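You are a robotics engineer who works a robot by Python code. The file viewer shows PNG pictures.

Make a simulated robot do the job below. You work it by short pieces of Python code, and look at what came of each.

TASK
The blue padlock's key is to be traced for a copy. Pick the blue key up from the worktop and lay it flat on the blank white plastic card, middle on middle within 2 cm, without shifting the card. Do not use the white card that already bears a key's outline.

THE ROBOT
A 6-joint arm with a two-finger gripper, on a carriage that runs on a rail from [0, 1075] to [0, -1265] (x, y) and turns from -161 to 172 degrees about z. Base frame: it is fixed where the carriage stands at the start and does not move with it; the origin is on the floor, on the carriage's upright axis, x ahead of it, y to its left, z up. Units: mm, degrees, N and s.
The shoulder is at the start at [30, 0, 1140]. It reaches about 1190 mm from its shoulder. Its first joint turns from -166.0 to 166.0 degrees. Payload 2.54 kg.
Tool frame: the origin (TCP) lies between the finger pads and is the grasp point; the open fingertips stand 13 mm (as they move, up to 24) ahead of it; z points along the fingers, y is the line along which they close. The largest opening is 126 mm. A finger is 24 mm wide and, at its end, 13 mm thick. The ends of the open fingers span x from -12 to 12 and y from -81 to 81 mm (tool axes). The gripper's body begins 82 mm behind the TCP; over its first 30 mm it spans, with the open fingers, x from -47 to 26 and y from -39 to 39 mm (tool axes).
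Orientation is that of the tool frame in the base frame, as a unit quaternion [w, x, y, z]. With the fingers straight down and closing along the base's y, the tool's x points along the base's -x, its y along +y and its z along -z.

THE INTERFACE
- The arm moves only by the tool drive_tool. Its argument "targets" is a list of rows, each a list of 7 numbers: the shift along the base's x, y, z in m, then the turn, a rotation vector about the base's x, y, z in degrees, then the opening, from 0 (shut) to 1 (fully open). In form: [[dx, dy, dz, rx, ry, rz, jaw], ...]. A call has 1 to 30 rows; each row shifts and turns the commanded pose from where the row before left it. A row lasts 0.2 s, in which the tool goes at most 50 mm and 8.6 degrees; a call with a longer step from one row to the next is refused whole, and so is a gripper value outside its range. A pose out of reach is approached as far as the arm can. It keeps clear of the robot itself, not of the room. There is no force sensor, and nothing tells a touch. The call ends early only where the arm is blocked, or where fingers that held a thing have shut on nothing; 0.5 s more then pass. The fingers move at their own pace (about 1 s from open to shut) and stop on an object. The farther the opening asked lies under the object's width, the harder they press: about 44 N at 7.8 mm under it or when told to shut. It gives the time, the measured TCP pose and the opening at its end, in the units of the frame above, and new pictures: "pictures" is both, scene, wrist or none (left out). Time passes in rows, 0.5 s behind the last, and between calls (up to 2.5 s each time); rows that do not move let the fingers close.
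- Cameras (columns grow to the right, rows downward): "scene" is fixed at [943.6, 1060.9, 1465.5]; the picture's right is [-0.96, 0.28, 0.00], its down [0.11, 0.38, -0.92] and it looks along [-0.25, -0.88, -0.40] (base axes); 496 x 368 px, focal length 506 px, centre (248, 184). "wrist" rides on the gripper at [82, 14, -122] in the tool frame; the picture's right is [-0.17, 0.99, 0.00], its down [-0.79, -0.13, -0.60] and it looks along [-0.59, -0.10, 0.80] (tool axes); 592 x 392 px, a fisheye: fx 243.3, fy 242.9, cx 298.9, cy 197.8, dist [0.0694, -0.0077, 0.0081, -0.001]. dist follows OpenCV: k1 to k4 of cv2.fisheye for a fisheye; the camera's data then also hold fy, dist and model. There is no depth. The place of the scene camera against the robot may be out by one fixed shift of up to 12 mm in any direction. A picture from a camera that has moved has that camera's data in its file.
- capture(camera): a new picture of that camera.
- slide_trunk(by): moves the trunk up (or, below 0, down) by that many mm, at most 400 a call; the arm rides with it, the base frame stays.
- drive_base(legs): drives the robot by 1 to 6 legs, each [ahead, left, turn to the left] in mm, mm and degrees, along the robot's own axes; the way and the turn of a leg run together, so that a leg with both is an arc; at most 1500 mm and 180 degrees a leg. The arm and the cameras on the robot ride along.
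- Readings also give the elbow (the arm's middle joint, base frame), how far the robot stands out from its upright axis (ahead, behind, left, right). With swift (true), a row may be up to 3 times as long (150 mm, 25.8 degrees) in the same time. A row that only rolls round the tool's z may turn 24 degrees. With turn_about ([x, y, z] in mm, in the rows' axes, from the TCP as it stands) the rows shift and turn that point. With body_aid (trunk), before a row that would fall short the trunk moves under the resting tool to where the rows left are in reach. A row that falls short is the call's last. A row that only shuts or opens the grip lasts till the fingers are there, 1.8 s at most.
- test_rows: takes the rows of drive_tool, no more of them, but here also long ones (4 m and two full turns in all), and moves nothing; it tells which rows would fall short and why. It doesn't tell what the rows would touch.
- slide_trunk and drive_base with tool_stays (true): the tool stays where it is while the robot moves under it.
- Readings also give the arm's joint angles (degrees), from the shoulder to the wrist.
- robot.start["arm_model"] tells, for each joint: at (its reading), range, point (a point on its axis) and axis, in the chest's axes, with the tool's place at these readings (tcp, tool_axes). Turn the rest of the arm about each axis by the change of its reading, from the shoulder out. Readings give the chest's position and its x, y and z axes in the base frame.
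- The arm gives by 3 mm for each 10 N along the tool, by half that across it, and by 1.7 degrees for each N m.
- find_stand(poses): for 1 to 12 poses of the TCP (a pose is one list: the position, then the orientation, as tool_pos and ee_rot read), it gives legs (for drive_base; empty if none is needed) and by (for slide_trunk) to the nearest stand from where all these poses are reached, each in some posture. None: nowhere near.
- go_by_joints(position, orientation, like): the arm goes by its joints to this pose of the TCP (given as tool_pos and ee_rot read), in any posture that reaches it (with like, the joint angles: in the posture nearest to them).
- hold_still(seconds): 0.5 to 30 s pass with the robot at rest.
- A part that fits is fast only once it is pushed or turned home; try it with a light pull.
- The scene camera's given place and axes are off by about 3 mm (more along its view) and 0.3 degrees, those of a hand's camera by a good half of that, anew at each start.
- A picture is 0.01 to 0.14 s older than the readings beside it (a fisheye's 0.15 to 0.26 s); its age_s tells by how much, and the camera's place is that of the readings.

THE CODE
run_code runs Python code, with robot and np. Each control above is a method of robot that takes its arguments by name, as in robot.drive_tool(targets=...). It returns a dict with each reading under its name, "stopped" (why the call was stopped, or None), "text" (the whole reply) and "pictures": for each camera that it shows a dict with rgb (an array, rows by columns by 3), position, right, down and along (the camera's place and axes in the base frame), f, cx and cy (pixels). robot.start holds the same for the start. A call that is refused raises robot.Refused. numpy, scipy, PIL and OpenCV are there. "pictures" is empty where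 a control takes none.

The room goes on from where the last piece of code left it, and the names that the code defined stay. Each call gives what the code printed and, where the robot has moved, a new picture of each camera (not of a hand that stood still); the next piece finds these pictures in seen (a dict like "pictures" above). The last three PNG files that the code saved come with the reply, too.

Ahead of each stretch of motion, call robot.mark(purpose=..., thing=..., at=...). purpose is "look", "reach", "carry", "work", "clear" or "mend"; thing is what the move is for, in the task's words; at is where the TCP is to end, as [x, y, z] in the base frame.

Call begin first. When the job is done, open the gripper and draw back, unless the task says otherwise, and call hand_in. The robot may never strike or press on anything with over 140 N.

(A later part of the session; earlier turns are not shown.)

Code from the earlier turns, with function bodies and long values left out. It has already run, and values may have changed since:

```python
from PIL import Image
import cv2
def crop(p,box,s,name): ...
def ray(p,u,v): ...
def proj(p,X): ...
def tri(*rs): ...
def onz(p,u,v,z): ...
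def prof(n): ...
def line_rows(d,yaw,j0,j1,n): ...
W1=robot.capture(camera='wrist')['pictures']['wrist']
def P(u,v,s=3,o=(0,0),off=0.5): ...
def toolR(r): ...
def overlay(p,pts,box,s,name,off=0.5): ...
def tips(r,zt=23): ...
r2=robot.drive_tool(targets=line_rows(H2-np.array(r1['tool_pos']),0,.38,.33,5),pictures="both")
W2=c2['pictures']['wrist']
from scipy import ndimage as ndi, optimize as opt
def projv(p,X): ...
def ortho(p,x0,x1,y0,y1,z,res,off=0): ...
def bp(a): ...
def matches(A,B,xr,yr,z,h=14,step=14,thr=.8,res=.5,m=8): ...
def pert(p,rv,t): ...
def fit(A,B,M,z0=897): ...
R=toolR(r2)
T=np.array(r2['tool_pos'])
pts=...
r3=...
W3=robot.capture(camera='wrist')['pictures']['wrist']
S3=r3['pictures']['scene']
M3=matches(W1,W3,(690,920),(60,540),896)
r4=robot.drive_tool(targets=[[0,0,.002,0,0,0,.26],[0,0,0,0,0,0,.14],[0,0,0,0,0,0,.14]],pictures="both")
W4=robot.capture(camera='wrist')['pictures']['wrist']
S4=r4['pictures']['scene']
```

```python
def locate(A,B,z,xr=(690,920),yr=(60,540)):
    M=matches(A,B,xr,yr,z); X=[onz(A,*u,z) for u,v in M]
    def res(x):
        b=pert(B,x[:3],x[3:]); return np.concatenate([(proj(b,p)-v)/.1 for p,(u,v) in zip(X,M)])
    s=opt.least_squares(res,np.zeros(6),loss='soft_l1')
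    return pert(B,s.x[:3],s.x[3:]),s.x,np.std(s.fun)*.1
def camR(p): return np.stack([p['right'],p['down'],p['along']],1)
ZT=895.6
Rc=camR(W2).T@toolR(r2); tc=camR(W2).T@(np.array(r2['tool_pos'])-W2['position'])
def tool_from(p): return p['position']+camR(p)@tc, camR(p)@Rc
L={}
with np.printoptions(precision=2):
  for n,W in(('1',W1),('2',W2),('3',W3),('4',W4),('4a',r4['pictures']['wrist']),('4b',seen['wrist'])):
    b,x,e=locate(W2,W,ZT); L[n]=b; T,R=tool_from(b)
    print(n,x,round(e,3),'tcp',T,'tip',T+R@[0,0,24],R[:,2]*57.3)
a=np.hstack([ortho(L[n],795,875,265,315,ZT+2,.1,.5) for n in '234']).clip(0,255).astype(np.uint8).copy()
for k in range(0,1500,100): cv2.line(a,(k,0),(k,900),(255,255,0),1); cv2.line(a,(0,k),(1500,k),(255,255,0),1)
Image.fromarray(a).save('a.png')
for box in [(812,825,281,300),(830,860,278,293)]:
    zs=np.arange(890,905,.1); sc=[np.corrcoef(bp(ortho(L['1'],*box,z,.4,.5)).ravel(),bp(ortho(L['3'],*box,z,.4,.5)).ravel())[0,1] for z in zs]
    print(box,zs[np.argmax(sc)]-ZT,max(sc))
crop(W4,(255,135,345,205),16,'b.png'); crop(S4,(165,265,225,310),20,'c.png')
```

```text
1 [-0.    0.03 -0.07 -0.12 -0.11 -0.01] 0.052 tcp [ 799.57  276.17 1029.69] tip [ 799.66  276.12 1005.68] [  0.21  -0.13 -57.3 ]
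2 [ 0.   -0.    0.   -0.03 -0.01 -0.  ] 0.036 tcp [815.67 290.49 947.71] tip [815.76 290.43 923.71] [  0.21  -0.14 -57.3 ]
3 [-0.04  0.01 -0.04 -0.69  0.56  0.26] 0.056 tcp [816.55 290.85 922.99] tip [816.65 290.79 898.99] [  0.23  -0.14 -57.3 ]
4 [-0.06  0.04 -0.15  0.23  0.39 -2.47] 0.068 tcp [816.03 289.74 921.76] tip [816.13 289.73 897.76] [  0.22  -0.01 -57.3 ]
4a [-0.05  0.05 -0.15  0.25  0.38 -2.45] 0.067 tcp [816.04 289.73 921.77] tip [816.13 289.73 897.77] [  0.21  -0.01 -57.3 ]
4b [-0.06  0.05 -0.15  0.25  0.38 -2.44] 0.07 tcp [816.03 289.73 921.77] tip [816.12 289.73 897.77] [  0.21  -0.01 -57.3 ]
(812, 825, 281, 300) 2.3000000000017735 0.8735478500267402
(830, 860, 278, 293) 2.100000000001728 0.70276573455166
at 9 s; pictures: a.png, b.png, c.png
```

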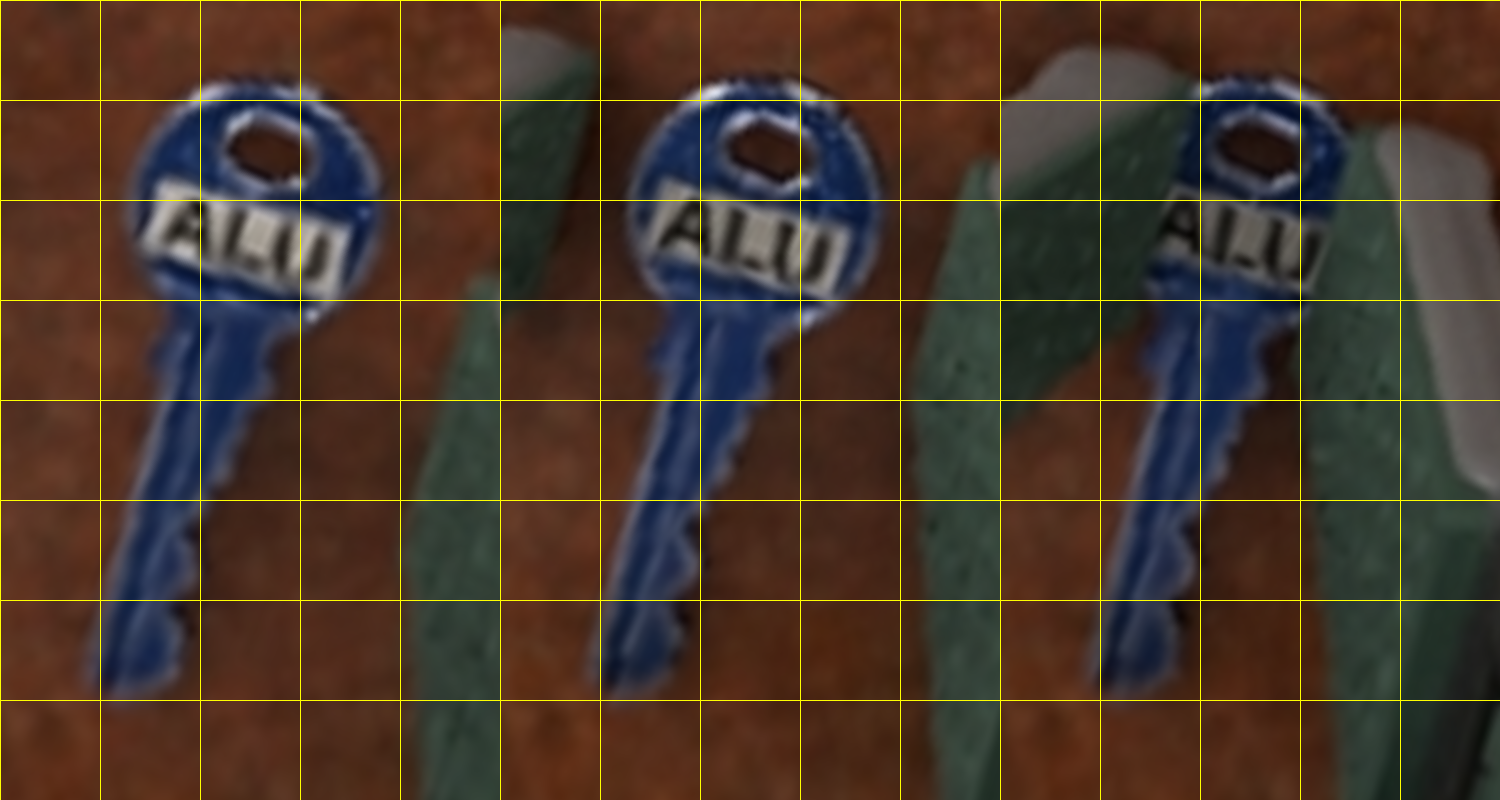

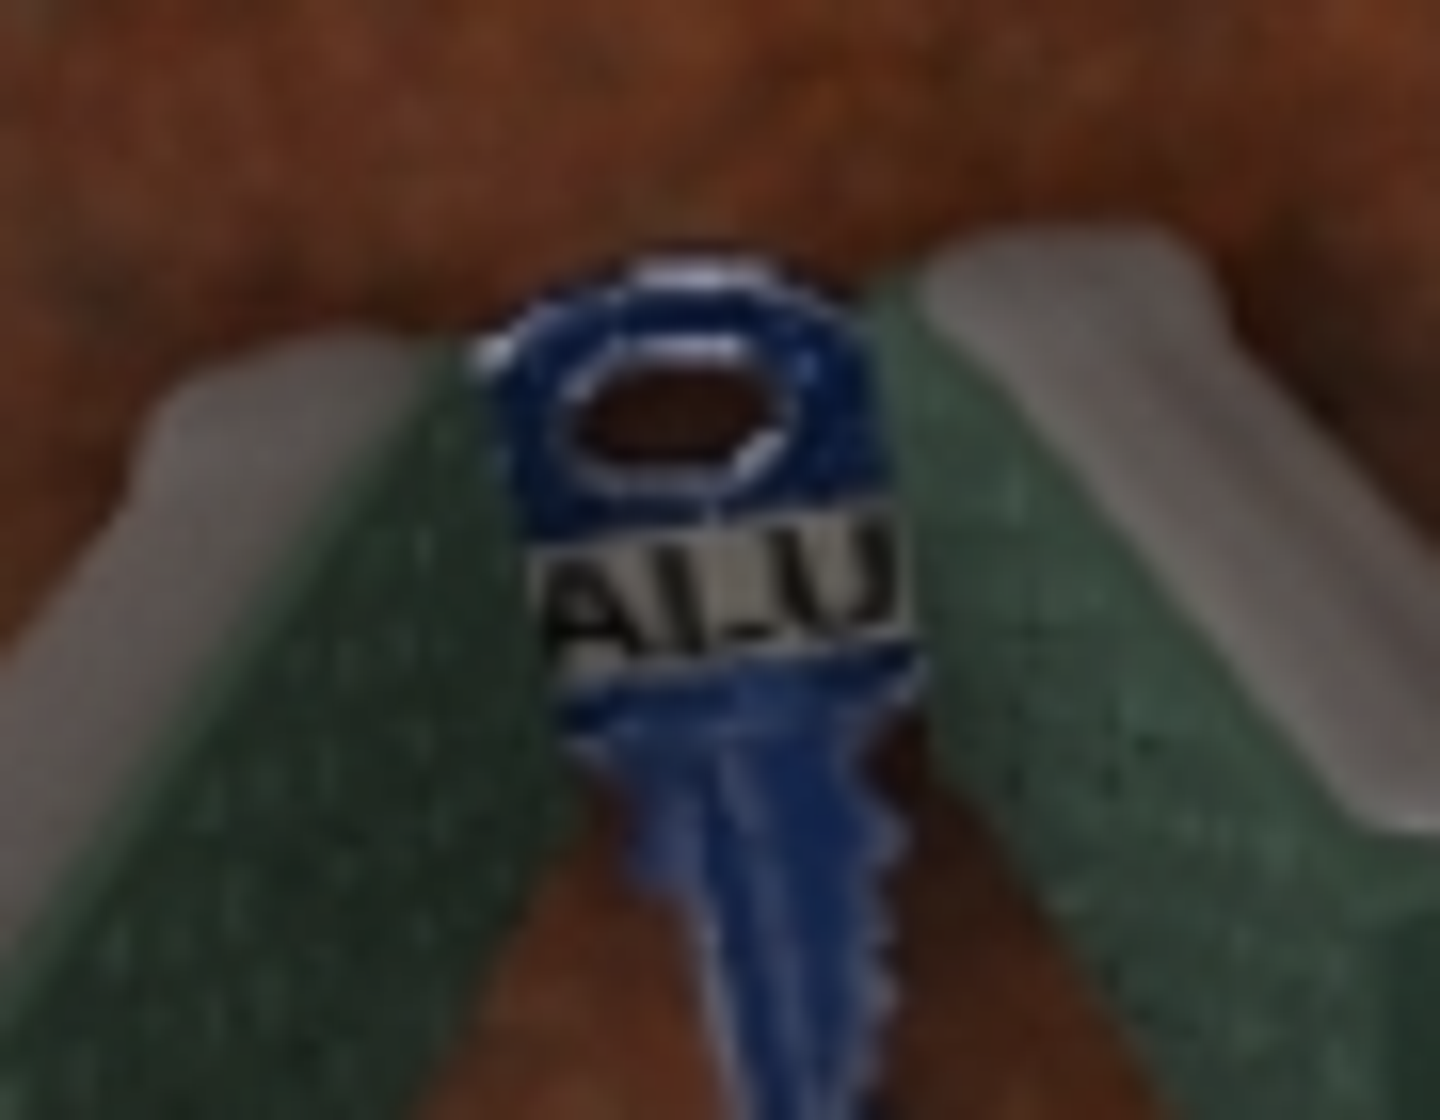

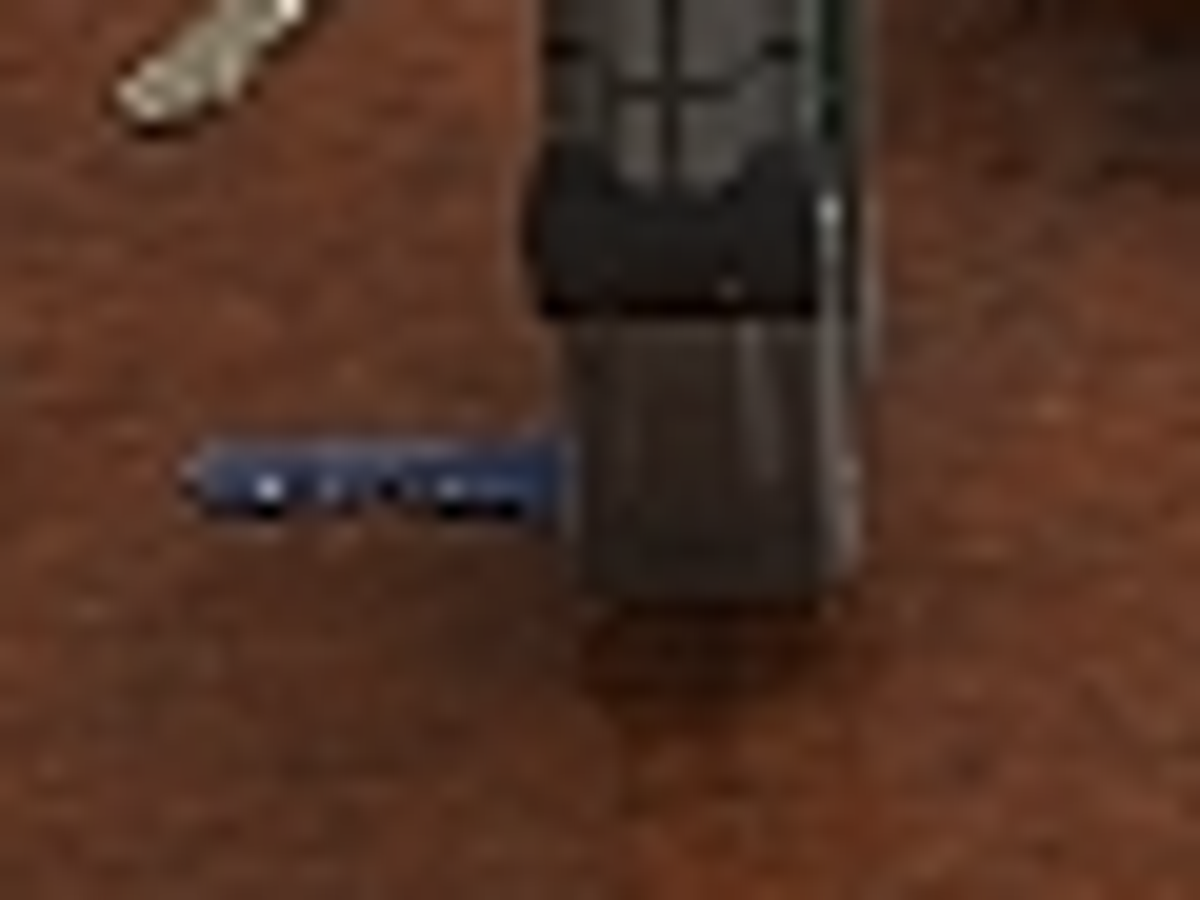

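```python
R2=toolR(r2); T2=np.array(r2['tool_pos'])
def intool(u,v,x,s=8,o_=(220,100)):
    o,d=ray(W2,*P(u,v,s,o_)); o=R2.T@(o-T2); d=R2.T@d
    return o+d*(x-o[0])/d[0]
print('knuckle R',intool(665,795,14,12,(385,130)),[intool(u,v,14) for u,v in[(1315,692),(1295,692),(1272,692),(1176,692)]])
print('R near',[intool(u,v,12) for u,v in[(905,385),(872,390),(840,398),(712,422)]])
print('L near',[intool(u,v,12) for u,v in[(333,472),(362,470),(385,462),(515,450)]])
print('R far',[intool(u,v,-12) for u,v in[(922,615),(893,622),(866,635),(748,655)]])
print('L far',[intool(u,v,-12) for u,v in[(398,700),(424,697),(448,690),(572,683)]])
for W in (W1,W3,W4):
    a=cv2.cvtColor(np.asarray(W2['rgb']).astype(np.uint8),cv2.COLOR_RGB2GRAY)[305:392,180:420].astype(np.float32)
    b=cv2.cvtColor(np.asarray(W['rgb']).astype(np.uint8),cv2.COLOR_RGB2GRAY)[305:392,180:420].astype(np.float32)
    with np.printoptions(precision=3): print(cv2.findTransformECC(a,b,np.eye(2,3,dtype=np.float32),cv2.MOTION_TRANSLATION)[1][:,2])
def side(W,x=12,res=.1):
    zs=np.arange(-35,35,res); ys=np.arange(-45,45,res); Z,Y=np.meshgrid(zs,ys,indexing='ij')
    X=np.stack([np.full_like(Z,x),Y,Z],-1)@R2.T+T2; u,v=projv(W2,X)
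    a=cv2.remap(np.asarray(W['rgb']).astype(np.float32),(u-.5).astype(np.float32),(v-.5).astype(np.float32),cv2.INTER_CUBIC)
    a=(a*1.6).clip(0,255).astype(np.uint8).copy()
    for z in(20,24,28): cv2.line(a,(0,int((z+35)/res)),(900,int((z+35)/res)),(255,255,0),1)
    return a
Image.fromarray(np.vstack([np.hstack([side(W1),side(W2)]),np.hstack([side(W3),side(W4)])])).save('a.png')
```

```text
knuckle R [ 14.   67.1 -41.5] [array([ 14. ,  43.7, -28.3]), array([ 14. ,  42.5, -28.1]), array([ 14. ,  41.2, -27.7]), array([ 14. ,  35.5, -26.4])]
R near [array([12. , 24.5, 25. ]), array([12. , 21.7, 24.9]), array([12. , 19. , 24.3]), array([12. ,  8.2, 23.2])]
L near [array([ 12. , -24.5,  25. ]), array([ 12. , -21.8,  24.4]), array([ 12. , -19.9,  25.3]), array([12. , -8.5, 23.6])]
R far [array([-12.,  24.,  27.]), array([-12. ,  21.3,  26.5]), array([-12. ,  18.7,  24.9]), array([-12. ,   7.9,  24.3])]
L far [array([-12. , -24.5,  25. ]), array([-12. , -22. ,  24.9]), array([-12. , -19.8,  25.5]), array([-12. ,  -8.1,  23.7])]
[-0.024  0.065]
[ 0.031 -0.012]
[ 0.025 -0.015]
at 9 s; pictures: a.png
```

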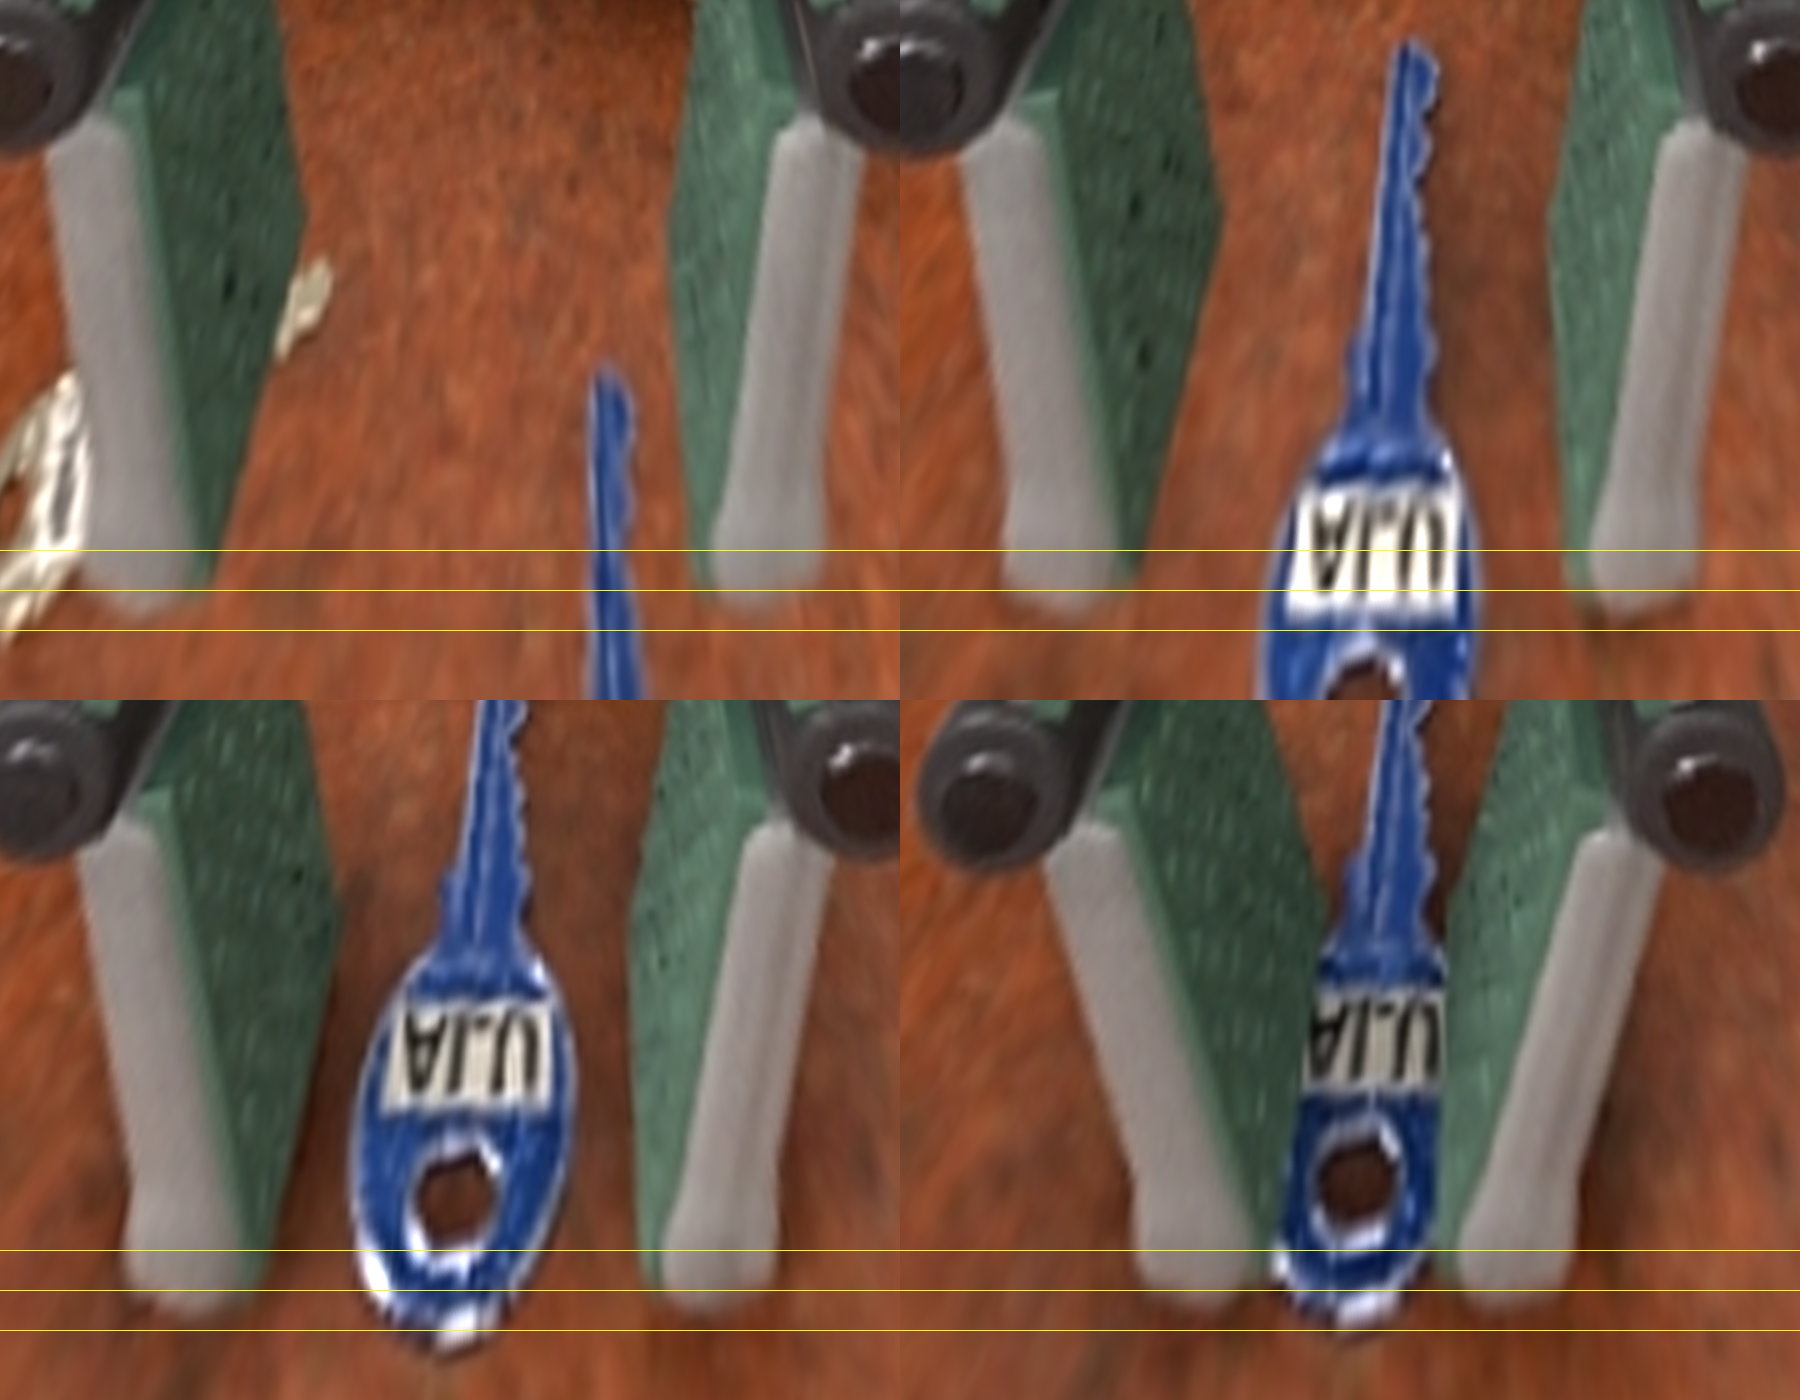

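```python
print('tray rim',tri(ray(L['1'],*P(1398,532)),ray(L['2'],495,216)), 'tray foot',[onz(L['1'],*P(u,v),ZT) for u,v in[(785,695),(1000,622),(1330,510)]])
n=12; s=np.r_[0.03,np.full(10,.094),0.03]; s/=s.sum()
dz=[7,7,4,2,0,0,0,-1,-2,-3,-2.5,-1.5]
jaw=[.14,.22,.28,.34,.40,.46,.52,.56,.60,.60,.60,.60]
s=np.r_[0,np.full(10,8.4),6.0]/90
rows=[[18.3*k/1000,-5.0*k/1000,z/1000,0,0,90*k,j] for k,z,j in zip(s,dz,jaw)]
print(robot.test_rows(targets=rows)['text'])
robot.mark(purpose="mend",thing="blue key",at=[834.3,285.4,932])
r5=robot.drive_tool(targets=rows,pictures="both"); print(r5['text'])
W5=robot.capture(camera='wrist')['pictures']['wrist']; S5=r5['pictures']['scene']
crop(W5,(200,90,420,250),7,'a.png'); crop(S5,(150,245,235,310),16,'b.png')
```

```text
tray rim (array([926.7, 438.5, 931.9]), [0.18233270263398568, 0.18233270263387155]) tray foot [array([931.1, 153.9, 895.6]), array([930.7, 266.6, 895.6]), array([933.6, 424.7, 895.6])]
every row is in reach
time: 11.5
tool_pos: [833.6, 283.0, 933.0]
ee_rot: [0.001, -0.608, 0.794, 0.001]
finger_gap: 74.5
joint angles: [-19.5, 60.1, 0.0, 118.1, 0.1, 90.0, -55.6]
elbow: [394.4, 129.0, 1362.7]
joints allow a turn about the tool's z of: [220.0, -110.0]
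trunk travel left (down, up): [-360.0, 130.0]
robot x, y, heading: [0.4, 0.6, -0.1]
stands out: [892.0, 238.0, 1305.0, 1495.0]
chest position: [-0.4, 0.8, 1139.9]
chest axes: [[1.0, 0.0, 0.0], [0.0, 1.0, 0.0], [0.0, 0.0, 1.0]]
at 12 s; pictures: scene, wrist, a.png, b.png
```

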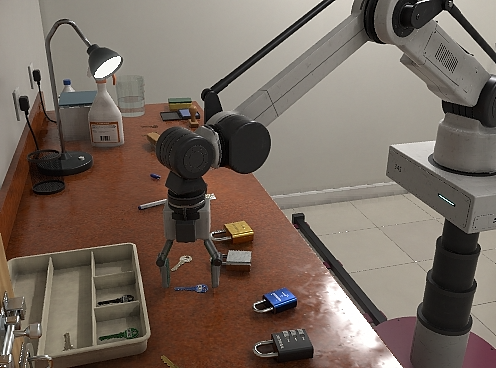

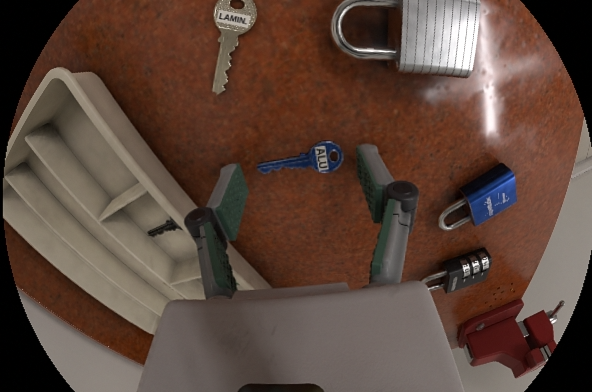

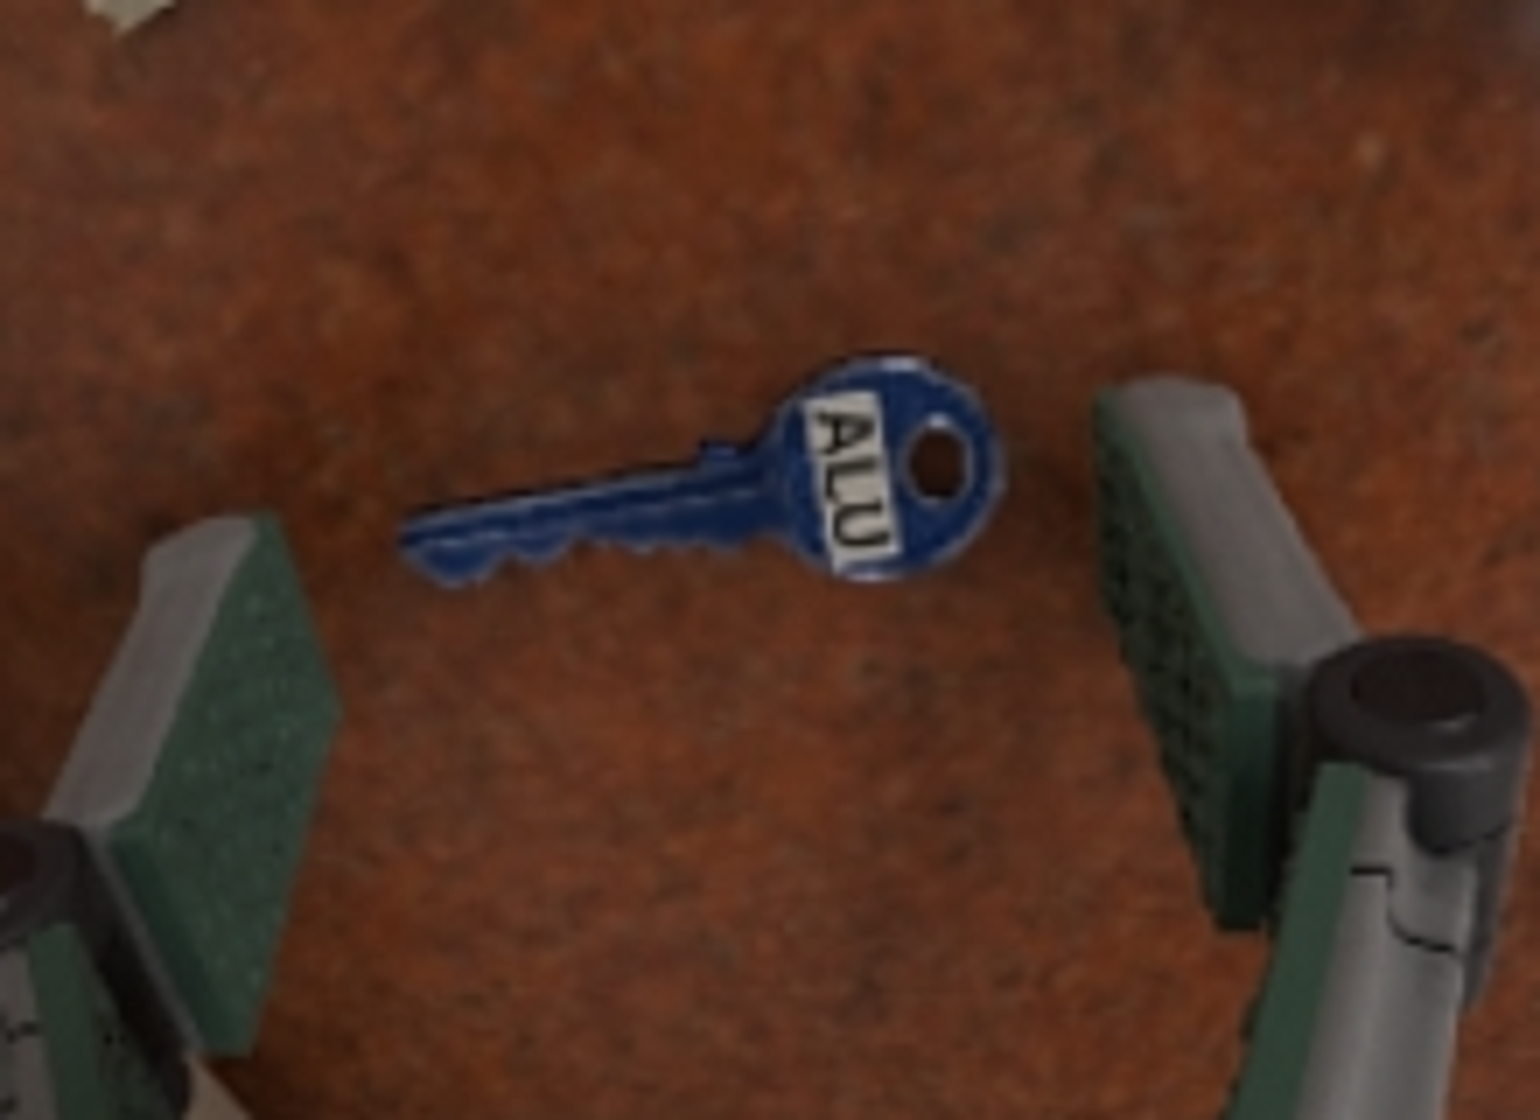

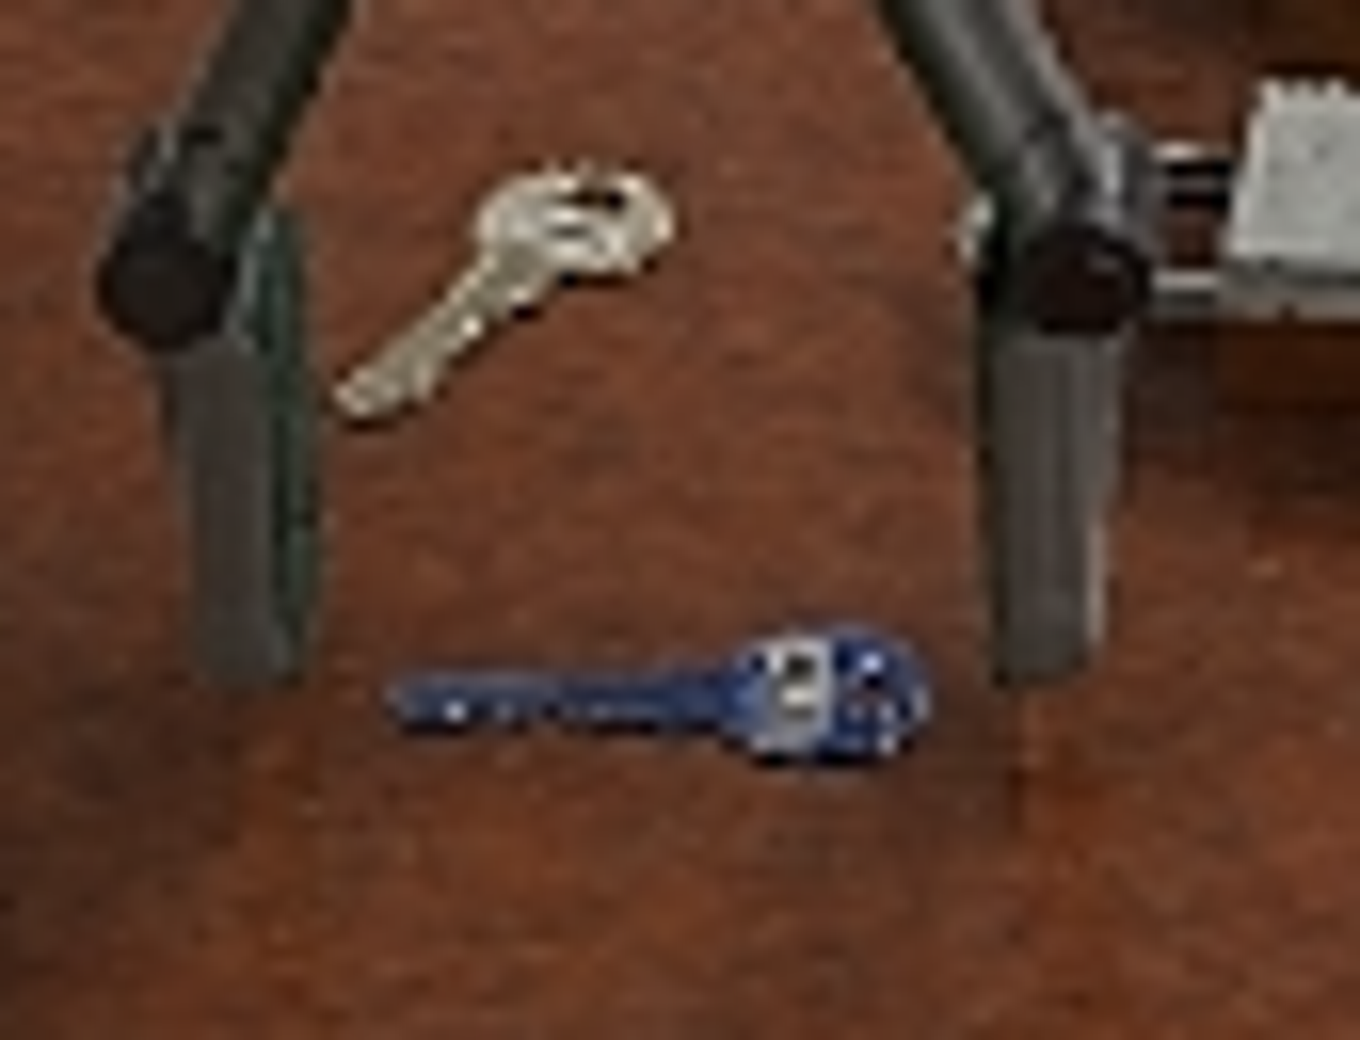

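```python
with np.printoptions(precision=2):
    b,x,e=locate(W2,W5,ZT,(720,915),(180,420)); b,x2,e=locate(W2,b,ZT,(720,915),(180,420)); L['5']=b; T,R=tool_from(b)
    print(x,x2,round(e,3),'tcp',T,R[:,2]*57.3)
    for nm,(u,v) in dict(tip=(398,540),headend=(1003,455),headc=(885,470),top=(885,352),bot=(885,583)).items():
        X=onz(b,*P(u,v,7,(200,90)),ZT+2); print(nm,X,R.T@(X-T))
    print('pads',[intool(u,v,x,7,(200,90)) for u,v,x in[(272,513,12),(342,710,-12),(1096,400,12),(1100,600,-12)]])
def side(W,x=12,res=.1,w=65):
    zs=np.arange(-35,35,res); ys=np.arange(-w,w,res); Z,Y=np.meshgrid(zs,ys,indexing='ij')
    X=np.stack([np.full_like(Z,x),Y,Z],-1)@R2.T+T2; u,v=projv(W2,X)
    a=cv2.remap(np.asarray(W['rgb']).astype(np.float32),(u-.5).astype(np.float32),(v-.5).astype(np.float32),cv2.INTER_CUBIC)
    a=(a*1.6).clip(0,255).astype(np.uint8).copy()
    for z in(20,24,28): cv2.line(a,(0,int((z+35)/res)),(1400,int((z+35)/res)),(255,255,0),1)
    return a
Image.fromarray(side(W5)).save('a.png')
```

```text
[ 0.1  -0.05 -0.62  0.74 -0.29 -3.06] [-0.01 -0.01 -0.   -0.05  0.06 -0.  ] 0.077 tcp [834.87 284.55 930.73] [ -0.06   0.31 -57.3 ]
tip [864.84 274.13 897.6 ] [  2.19 -31.75  33.04]
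headend [803.77 291.71 897.6 ] [ 1.57 31.8  33.2 ]
headc [815.49 288.32 897.6 ] [ 1.71 19.6  33.17]
top [810.59 276.12 897.6 ] [14.77 21.06 33.11]
bot [820.5  300.92 897.6 ] [-11.77  18.14  33.23]
pads [array([ 12.  , -40.93,  24.38]), array([-12.  , -40.49,  23.84]), array([12.  , 39.71, 21.86]), array([-12.  ,  39.66,  24.63])]
at 12 s; pictures: a.png
```

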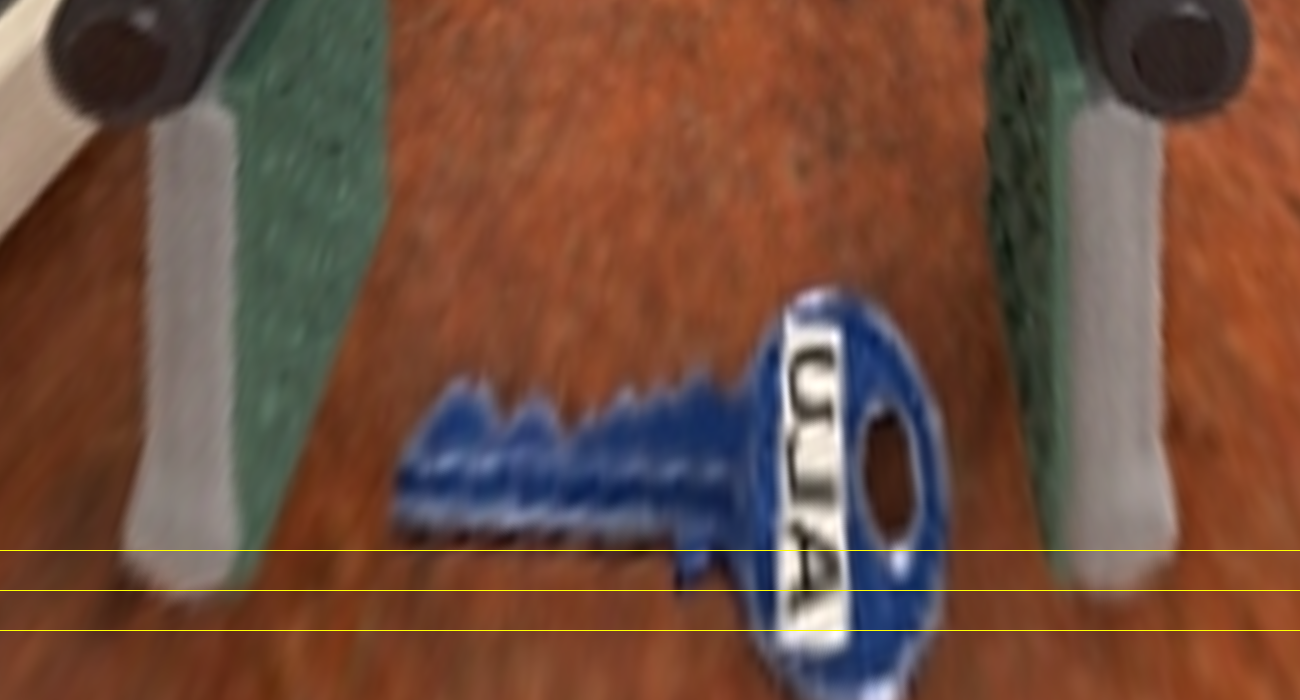

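```python
robot.mark(purpose="reach",thing="blue key",at=[834,283,922])
r6=robot.drive_tool(targets=[[-.0004,-.0014,-.007,0,0,0,.60],[0,0,-.0035,0,0,0,.57],[0,0,0,0,0,0,.57],[0,0,0,0,0,0,.50],[0,0,0,0,0,0,.435],[0,0,0,0,0,0,.435]],pictures="both"); print(r6['text'])
W6=robot.capture(camera='wrist')['pictures']['wrist']; S6=r6['pictures']['scene']
with np.printoptions(precision=2):
    b,x,e=locate(L['5'],W6,ZT,(720,915),(180,420)); L['6']=b; T,R=tool_from(b); print(x,round(e,3),'tcp',T,R[:,2]*57.3)
crop(W6,(200,90,420,250),7,'a.png'); crop(S6,(150,245,235,310),16,'b.png'); Image.fromarray(side(W6)).save('c.png')
```

```text
time: 13.4
tool_pos: [832.0, 282.8, 924.6]
ee_rot: [0.001, -0.608, 0.794, 0.001]
finger_gap: 53.6
joint angles: [-19.4, 60.6, 0.0, 118.9, 0.0, 90.0, -55.6]
elbow: [398.8, 129.1, 1358.3]
joints allow a turn about the tool's z of: [220.0, -110.0]
trunk travel left (down, up): [-360.0, 130.0]
robot x, y, heading: [0.4, 0.6, -0.1]
stands out: [886.0, 238.0, 1305.0, 1495.0]
chest position: [-0.7, 0.5, 1139.9]
chest axes: [[1.0, -0.0001, 0.0004], [0.0001, 1.0, 0.0002], [-0.0004, -0.0002, 1.0]]
[ 0.1  -0.02 -0.13  1.02  0.35 -2.46] 0.062 tcp [834.04 282.85 922.32] [  0.     0.26 -57.3 ]
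at 13 s; pictures: scene, wrist, a.png, b.png, c.png
```

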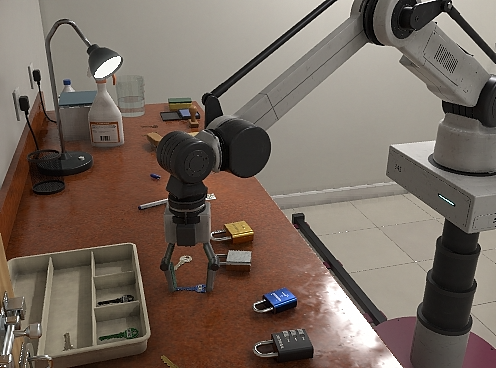

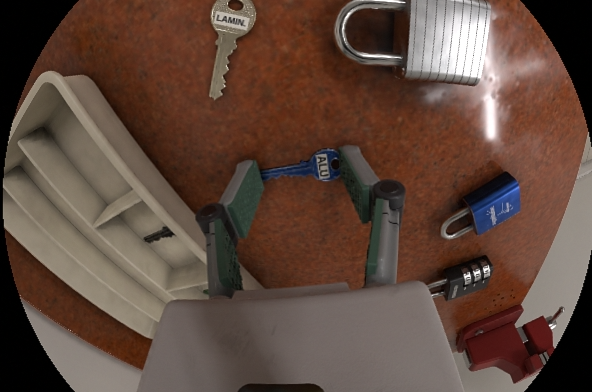

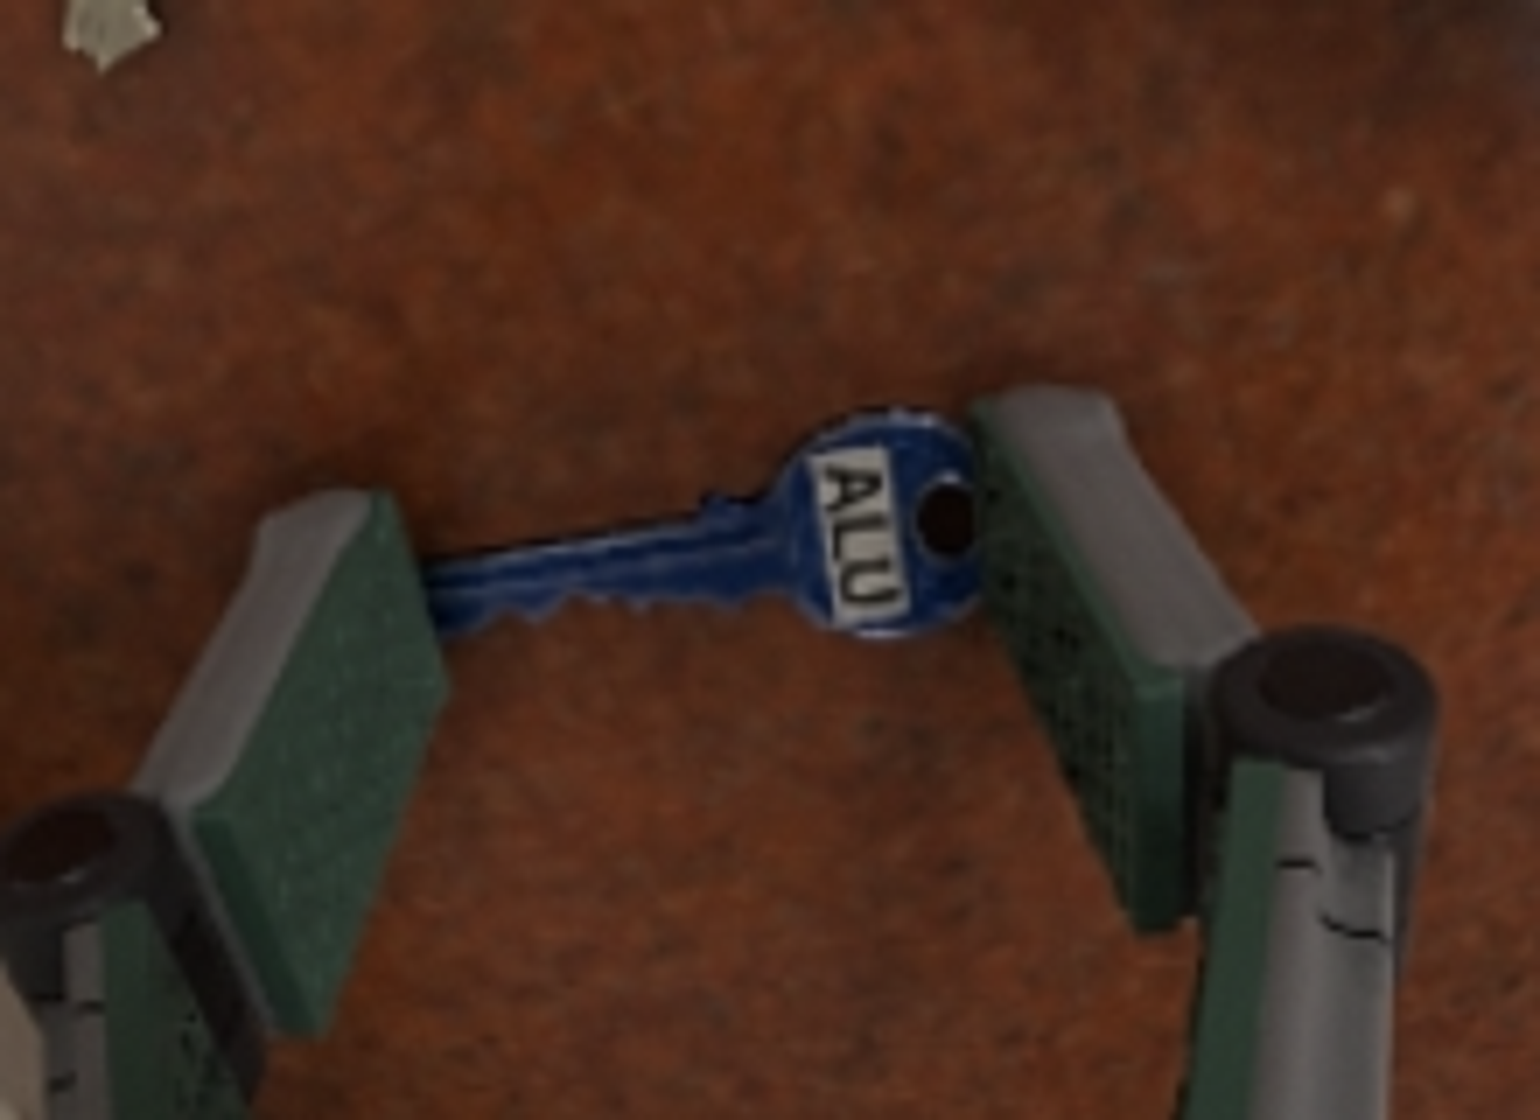

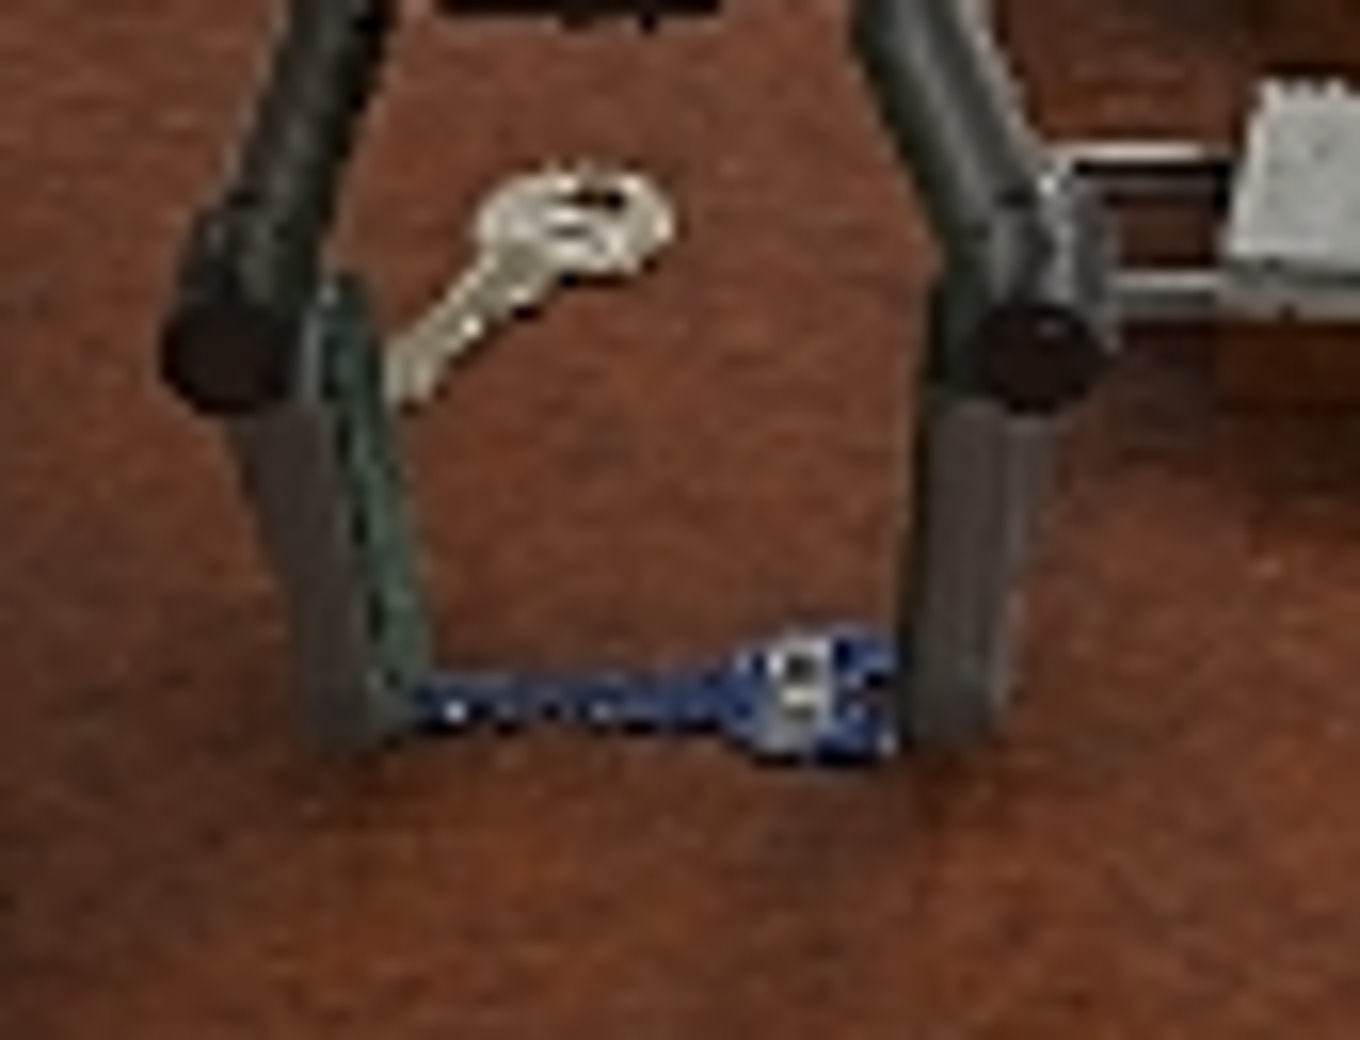

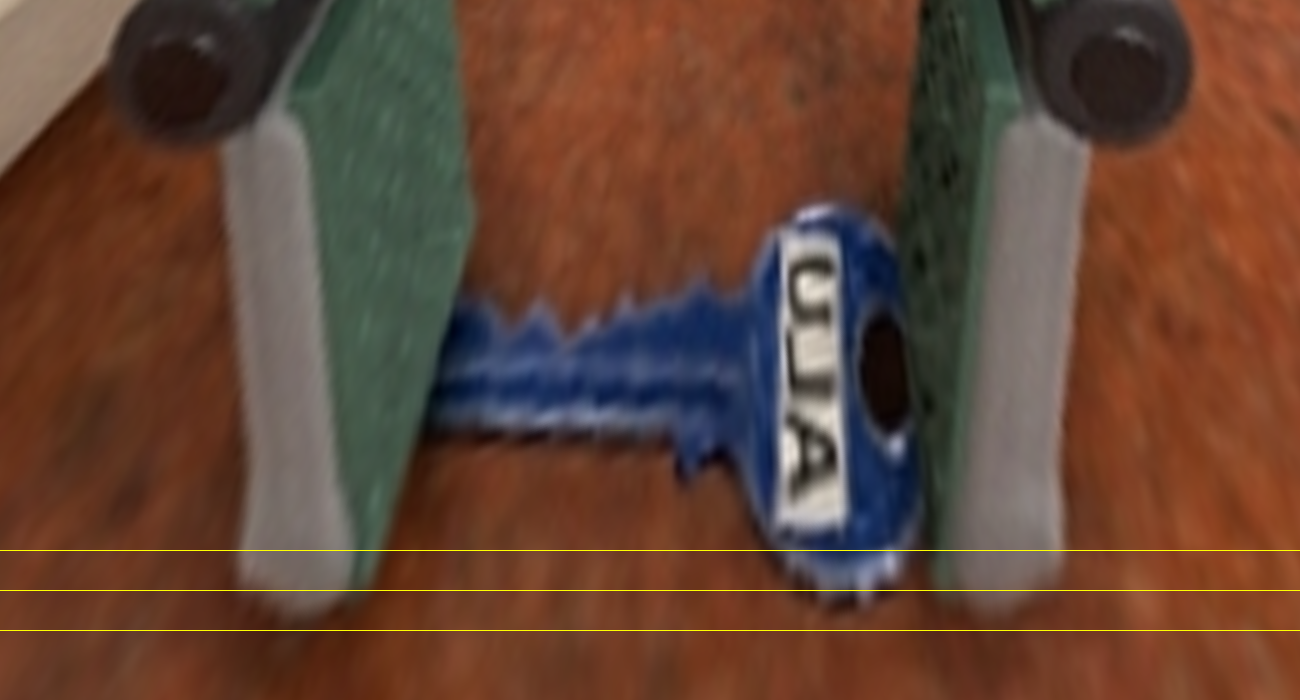

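```python
def avg(cam,n=6):
    ps=[robot.capture(camera=cam)['pictures'][cam] for _ in range(n)]
    q=dict(ps[-1]); q['rgb']=np.mean([np.asarray(p['rgb'],float) for p in ps],0); return q
W6a=avg('wrist'); S6a=avg('scene')
def crop2(p,box,s,g=1.):
    a=np.asarray(p['rgb'],np.float32)[box[1]:box[3],box[0]:box[2]]
    return (cv2.resize(a,None,fx=s,fy=s,interpolation=cv2.INTER_LANCZOS4)*g).clip(0,255).astype(np.uint8)
Image.fromarray(np.hstack([crop2(W6a,(232,152,282,202),16,2),crop2(W6a,(312,138,362,188),16,2.5)])).save('a.png')
Image.fromarray(crop2(S6a,(162,275,220,303),26,2.2)).save('b.png')
b,x,e=locate(L['5'],W6a,ZT,(720,915),(180,420)); L['6a']=b; print(tool_from(b)[0])
a=np.hstack([ortho(L[n],790,880,260,310,ZT+2.2,.1,.5)*1.7 for n in ('5','6','6a')]).clip(0,255).astype(np.uint8).copy()
for k in range(0,1500,100): cv2.line(a,(k,0),(k,900),(255,255,0),1); cv2.line(a,(0,k),(1500,k),(255,255,0),1)
Image.fromarray(a).save('c.png')
```

```text
[834.  282.9 922.3]
at 13 s; pictures: a.png, b.png, c.png
```

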